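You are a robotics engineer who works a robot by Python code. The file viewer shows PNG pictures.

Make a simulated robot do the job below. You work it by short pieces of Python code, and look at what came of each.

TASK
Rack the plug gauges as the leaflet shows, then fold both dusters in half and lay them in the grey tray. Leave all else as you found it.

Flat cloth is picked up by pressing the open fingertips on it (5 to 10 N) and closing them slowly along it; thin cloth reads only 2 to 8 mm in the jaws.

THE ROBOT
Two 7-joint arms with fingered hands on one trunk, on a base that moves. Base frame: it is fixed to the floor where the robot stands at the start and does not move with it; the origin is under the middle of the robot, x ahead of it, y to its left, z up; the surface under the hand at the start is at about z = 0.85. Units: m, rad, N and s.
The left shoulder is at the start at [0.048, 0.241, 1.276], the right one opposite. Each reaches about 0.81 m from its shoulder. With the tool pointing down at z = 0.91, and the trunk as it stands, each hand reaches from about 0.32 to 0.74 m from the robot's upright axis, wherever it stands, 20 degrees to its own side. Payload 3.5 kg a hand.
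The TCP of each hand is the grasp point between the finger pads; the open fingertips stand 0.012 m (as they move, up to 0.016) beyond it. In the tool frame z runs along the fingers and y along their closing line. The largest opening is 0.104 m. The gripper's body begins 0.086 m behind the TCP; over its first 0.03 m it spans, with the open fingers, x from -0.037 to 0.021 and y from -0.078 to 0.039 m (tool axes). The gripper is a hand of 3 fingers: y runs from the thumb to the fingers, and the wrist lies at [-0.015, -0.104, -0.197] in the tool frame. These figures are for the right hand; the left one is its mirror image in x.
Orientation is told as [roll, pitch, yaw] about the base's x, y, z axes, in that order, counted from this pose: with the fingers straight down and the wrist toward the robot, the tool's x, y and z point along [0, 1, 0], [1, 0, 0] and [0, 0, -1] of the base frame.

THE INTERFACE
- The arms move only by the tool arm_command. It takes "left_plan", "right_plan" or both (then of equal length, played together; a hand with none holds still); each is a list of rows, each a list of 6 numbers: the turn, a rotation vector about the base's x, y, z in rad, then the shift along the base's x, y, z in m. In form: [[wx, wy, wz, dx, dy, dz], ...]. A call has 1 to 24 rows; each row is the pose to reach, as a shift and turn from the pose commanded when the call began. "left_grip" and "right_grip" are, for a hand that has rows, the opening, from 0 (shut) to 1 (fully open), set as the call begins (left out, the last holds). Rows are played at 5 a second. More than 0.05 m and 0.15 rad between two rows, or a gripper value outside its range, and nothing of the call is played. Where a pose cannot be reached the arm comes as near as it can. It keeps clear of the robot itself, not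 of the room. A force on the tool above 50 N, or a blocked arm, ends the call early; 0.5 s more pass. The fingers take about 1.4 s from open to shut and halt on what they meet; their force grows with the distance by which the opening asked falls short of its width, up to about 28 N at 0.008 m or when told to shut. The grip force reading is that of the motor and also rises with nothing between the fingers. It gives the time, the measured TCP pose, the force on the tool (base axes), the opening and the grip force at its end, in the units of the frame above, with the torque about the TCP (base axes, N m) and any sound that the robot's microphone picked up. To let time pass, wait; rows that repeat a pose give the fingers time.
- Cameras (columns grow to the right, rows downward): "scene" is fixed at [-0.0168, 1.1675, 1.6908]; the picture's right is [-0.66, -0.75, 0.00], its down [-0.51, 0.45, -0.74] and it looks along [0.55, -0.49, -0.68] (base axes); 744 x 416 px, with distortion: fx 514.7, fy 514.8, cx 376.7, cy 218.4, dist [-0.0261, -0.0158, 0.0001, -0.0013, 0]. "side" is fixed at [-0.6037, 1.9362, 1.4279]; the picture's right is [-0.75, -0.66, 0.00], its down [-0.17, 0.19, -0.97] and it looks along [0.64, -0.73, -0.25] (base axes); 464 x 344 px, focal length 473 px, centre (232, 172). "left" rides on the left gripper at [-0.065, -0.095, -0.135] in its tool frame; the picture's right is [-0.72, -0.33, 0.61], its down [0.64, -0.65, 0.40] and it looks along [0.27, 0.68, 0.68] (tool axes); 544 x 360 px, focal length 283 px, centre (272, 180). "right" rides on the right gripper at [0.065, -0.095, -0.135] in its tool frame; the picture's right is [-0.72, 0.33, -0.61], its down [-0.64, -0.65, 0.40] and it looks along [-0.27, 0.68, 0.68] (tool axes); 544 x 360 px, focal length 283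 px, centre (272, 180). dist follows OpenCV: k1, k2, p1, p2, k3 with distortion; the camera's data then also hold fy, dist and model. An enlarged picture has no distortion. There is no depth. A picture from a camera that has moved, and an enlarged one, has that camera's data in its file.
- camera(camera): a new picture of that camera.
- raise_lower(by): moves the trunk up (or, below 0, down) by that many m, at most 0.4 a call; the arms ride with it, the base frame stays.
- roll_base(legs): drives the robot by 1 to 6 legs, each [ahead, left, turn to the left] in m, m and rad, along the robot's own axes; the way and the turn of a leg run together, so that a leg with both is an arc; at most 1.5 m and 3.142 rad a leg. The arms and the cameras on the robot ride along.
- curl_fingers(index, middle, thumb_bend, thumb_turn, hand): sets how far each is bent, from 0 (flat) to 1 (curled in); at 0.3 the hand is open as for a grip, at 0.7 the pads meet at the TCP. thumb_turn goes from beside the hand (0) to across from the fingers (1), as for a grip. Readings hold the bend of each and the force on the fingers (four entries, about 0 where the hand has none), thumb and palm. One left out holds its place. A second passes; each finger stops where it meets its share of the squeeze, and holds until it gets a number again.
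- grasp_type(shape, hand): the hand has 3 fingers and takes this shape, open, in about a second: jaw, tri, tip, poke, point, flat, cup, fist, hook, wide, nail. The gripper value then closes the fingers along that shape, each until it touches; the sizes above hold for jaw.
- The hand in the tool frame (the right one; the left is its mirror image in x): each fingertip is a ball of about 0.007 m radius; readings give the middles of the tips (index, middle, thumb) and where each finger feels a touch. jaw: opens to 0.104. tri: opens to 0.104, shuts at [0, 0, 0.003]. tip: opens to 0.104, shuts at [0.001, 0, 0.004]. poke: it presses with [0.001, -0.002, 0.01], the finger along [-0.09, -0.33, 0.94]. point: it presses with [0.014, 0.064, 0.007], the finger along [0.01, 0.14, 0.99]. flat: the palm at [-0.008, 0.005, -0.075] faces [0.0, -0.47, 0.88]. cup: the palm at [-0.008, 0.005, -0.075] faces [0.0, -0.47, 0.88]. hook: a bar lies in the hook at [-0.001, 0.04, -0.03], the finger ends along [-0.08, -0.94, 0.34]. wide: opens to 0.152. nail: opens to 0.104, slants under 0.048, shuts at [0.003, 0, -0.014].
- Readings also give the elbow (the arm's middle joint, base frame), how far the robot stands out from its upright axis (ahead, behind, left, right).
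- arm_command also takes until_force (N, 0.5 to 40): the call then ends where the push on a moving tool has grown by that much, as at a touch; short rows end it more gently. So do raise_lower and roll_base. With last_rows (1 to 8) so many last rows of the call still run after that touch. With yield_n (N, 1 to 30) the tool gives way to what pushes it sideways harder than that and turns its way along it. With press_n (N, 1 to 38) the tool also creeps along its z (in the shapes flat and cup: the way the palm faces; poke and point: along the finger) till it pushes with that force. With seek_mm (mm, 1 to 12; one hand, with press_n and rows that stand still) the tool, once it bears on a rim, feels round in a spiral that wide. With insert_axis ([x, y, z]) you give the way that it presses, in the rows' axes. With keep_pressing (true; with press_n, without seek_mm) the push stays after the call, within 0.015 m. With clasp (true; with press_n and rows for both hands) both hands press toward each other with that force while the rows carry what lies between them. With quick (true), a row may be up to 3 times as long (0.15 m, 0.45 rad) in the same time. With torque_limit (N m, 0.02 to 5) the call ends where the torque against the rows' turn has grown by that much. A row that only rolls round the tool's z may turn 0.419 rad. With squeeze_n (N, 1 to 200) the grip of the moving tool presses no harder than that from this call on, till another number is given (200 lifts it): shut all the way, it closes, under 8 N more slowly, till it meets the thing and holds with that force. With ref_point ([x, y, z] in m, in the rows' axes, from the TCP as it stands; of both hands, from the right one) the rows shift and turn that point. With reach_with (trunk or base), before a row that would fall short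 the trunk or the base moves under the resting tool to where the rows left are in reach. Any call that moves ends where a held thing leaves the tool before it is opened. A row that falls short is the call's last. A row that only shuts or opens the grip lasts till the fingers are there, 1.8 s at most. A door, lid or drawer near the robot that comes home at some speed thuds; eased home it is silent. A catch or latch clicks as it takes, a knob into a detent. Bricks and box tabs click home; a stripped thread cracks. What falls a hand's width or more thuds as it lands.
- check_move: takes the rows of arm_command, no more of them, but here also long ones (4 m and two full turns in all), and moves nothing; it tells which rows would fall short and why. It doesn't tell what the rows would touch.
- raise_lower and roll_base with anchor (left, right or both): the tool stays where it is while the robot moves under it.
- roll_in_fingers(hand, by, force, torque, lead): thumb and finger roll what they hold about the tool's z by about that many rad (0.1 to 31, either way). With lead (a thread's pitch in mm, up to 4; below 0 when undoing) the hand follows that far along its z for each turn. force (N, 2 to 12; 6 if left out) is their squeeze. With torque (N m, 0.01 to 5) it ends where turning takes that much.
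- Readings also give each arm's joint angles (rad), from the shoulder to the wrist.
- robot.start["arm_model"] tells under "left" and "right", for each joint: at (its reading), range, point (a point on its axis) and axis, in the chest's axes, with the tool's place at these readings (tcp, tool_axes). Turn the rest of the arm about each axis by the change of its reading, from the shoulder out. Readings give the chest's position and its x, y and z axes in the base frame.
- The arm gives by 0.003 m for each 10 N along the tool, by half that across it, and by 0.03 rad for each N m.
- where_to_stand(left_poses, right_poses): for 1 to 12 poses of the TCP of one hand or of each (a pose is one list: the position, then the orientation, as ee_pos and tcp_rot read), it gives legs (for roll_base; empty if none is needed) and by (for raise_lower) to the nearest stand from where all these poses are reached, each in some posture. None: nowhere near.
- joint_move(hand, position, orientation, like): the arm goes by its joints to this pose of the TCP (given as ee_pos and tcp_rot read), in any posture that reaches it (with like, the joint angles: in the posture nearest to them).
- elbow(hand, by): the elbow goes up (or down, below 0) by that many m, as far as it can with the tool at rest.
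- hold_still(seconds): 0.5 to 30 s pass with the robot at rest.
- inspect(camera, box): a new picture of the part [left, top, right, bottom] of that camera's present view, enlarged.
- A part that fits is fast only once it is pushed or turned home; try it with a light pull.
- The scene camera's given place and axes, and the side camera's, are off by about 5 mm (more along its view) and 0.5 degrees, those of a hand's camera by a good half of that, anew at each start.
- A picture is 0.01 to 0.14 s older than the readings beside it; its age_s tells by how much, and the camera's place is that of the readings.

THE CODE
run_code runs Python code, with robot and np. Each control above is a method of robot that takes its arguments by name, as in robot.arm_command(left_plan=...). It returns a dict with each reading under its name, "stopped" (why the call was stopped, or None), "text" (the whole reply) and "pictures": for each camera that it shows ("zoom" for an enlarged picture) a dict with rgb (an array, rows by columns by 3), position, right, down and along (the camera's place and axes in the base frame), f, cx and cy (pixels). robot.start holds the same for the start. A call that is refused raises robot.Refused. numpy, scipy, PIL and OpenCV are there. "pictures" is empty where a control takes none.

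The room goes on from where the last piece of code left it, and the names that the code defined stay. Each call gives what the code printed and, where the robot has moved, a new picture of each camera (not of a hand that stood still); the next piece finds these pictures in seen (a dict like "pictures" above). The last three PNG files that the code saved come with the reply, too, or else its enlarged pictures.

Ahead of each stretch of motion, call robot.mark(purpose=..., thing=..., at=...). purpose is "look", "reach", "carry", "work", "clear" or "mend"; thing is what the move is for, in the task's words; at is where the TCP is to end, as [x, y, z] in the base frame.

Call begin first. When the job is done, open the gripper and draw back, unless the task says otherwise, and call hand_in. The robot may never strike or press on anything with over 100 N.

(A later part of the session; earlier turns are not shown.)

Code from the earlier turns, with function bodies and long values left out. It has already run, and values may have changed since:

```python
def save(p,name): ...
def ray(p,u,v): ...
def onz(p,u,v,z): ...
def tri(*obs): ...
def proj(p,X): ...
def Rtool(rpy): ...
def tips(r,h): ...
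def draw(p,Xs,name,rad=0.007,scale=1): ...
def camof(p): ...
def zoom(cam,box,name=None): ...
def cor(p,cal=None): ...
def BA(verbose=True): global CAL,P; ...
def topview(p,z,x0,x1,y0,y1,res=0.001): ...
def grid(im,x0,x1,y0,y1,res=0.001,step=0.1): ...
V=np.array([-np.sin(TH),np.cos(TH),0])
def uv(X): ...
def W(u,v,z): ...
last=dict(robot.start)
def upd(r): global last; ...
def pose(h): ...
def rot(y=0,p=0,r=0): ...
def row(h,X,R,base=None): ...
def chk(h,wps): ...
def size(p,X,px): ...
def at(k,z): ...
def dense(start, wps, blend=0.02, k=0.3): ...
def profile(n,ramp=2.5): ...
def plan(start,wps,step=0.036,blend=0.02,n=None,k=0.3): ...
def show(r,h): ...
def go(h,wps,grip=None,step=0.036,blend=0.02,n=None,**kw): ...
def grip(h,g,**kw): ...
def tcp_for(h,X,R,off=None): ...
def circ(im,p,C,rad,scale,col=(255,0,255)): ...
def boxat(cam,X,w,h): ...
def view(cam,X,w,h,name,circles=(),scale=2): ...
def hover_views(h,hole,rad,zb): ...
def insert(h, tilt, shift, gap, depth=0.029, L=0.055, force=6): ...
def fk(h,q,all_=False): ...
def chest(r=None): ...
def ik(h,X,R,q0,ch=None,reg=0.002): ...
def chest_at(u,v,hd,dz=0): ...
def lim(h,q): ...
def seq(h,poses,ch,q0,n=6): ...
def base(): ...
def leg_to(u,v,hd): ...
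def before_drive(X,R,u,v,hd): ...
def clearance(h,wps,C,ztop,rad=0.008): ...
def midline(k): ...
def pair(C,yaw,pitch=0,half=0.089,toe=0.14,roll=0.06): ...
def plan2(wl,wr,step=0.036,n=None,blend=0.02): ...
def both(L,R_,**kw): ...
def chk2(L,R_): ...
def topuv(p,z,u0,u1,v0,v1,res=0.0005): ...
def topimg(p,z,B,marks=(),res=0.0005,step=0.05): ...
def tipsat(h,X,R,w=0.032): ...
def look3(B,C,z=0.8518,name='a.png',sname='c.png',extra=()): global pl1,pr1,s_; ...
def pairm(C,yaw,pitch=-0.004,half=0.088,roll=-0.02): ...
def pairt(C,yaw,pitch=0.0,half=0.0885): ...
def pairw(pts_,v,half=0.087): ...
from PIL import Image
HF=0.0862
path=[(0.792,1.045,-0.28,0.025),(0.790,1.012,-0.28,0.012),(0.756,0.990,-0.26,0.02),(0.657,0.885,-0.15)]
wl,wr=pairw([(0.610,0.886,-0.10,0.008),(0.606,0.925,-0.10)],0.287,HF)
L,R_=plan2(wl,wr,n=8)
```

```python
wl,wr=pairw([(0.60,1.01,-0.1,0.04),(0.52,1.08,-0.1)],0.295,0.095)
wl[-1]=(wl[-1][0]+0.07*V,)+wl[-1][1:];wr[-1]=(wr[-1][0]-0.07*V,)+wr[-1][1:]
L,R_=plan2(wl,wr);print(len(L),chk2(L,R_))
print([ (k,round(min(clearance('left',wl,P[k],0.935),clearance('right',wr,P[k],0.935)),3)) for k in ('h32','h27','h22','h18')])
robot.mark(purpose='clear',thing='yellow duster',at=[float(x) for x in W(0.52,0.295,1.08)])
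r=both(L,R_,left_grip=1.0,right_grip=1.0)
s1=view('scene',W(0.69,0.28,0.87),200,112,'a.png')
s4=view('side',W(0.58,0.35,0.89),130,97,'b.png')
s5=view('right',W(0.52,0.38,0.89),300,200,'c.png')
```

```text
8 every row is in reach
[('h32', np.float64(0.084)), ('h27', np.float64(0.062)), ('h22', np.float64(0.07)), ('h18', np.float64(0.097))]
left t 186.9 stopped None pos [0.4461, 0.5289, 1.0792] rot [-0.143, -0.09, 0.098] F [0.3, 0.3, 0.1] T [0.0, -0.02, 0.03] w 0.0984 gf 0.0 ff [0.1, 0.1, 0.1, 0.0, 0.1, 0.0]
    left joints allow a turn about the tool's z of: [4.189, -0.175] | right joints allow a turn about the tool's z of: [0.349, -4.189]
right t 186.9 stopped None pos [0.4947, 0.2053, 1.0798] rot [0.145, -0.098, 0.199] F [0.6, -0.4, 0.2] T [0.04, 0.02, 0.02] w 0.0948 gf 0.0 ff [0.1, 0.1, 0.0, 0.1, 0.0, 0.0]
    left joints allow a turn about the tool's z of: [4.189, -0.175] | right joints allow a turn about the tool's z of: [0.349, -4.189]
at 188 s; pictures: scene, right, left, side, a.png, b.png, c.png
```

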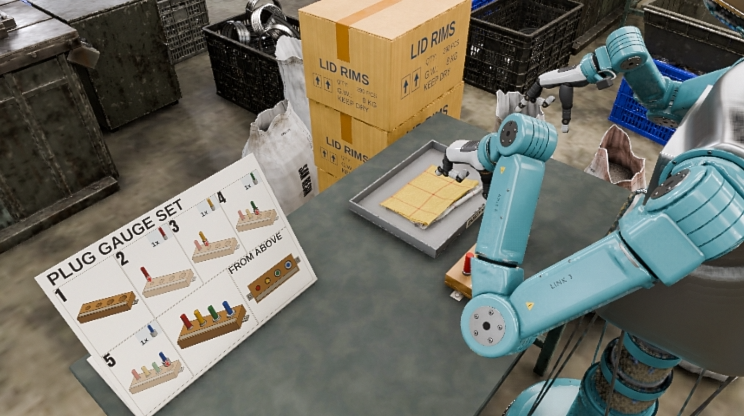

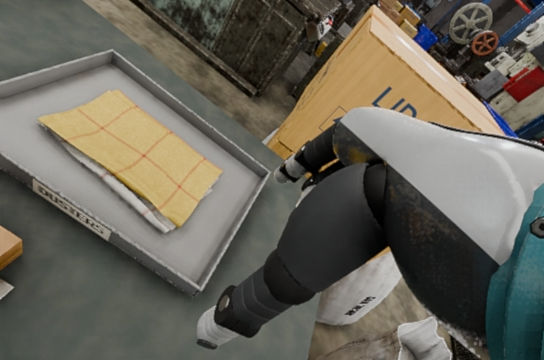

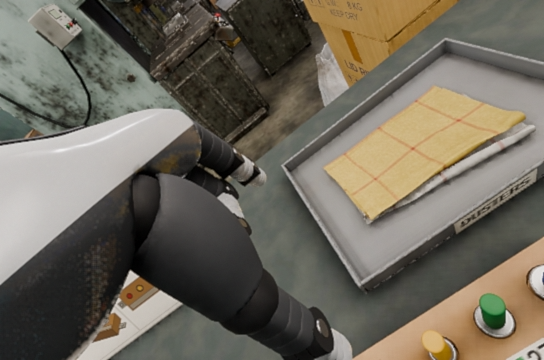

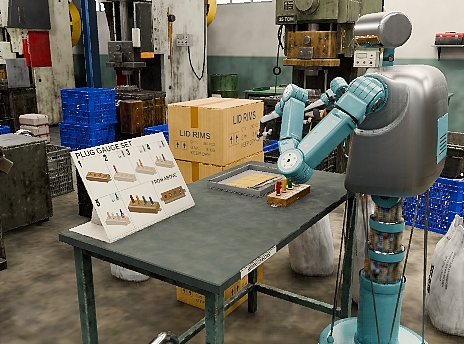

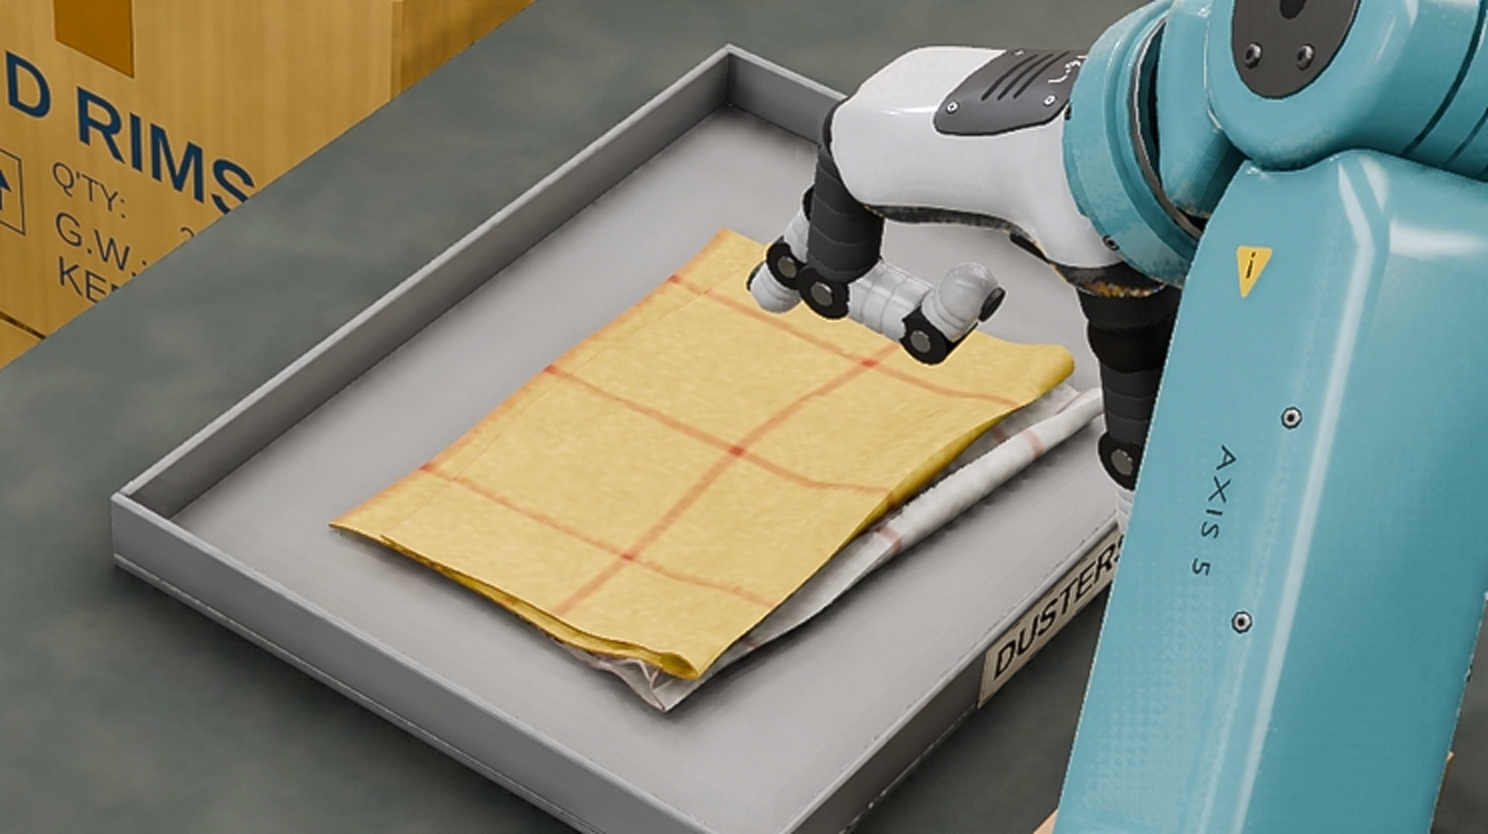

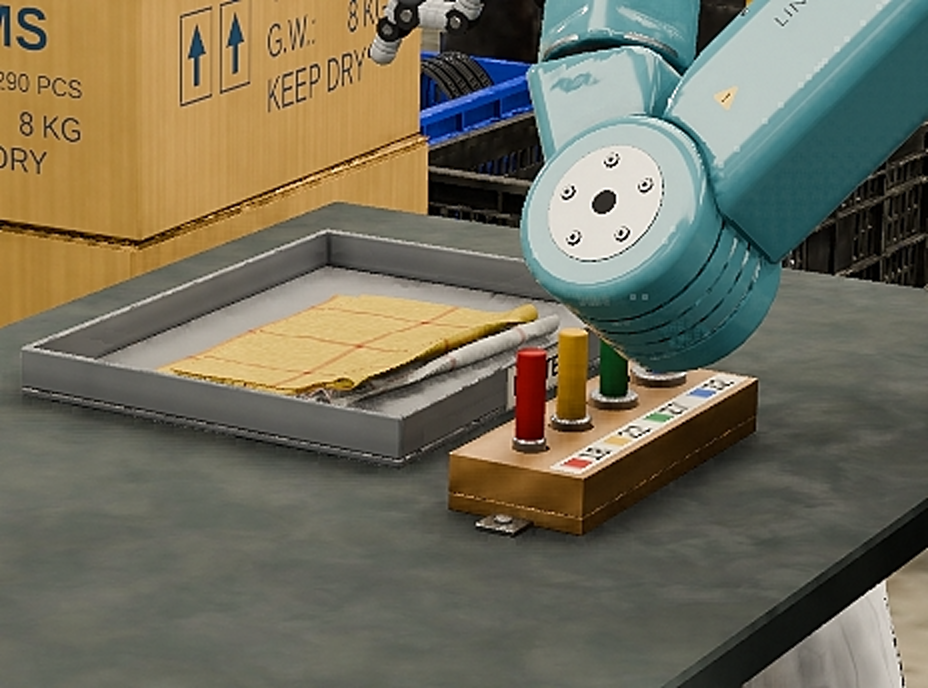

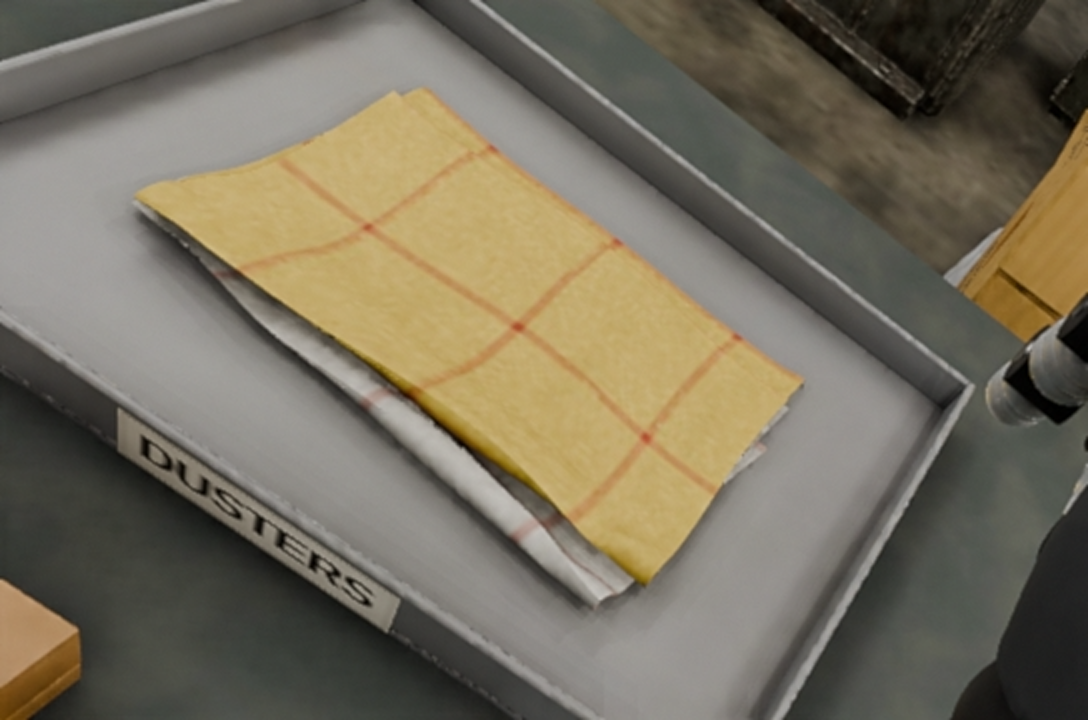

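Request:
hand_in()

```text
Handed in.
```

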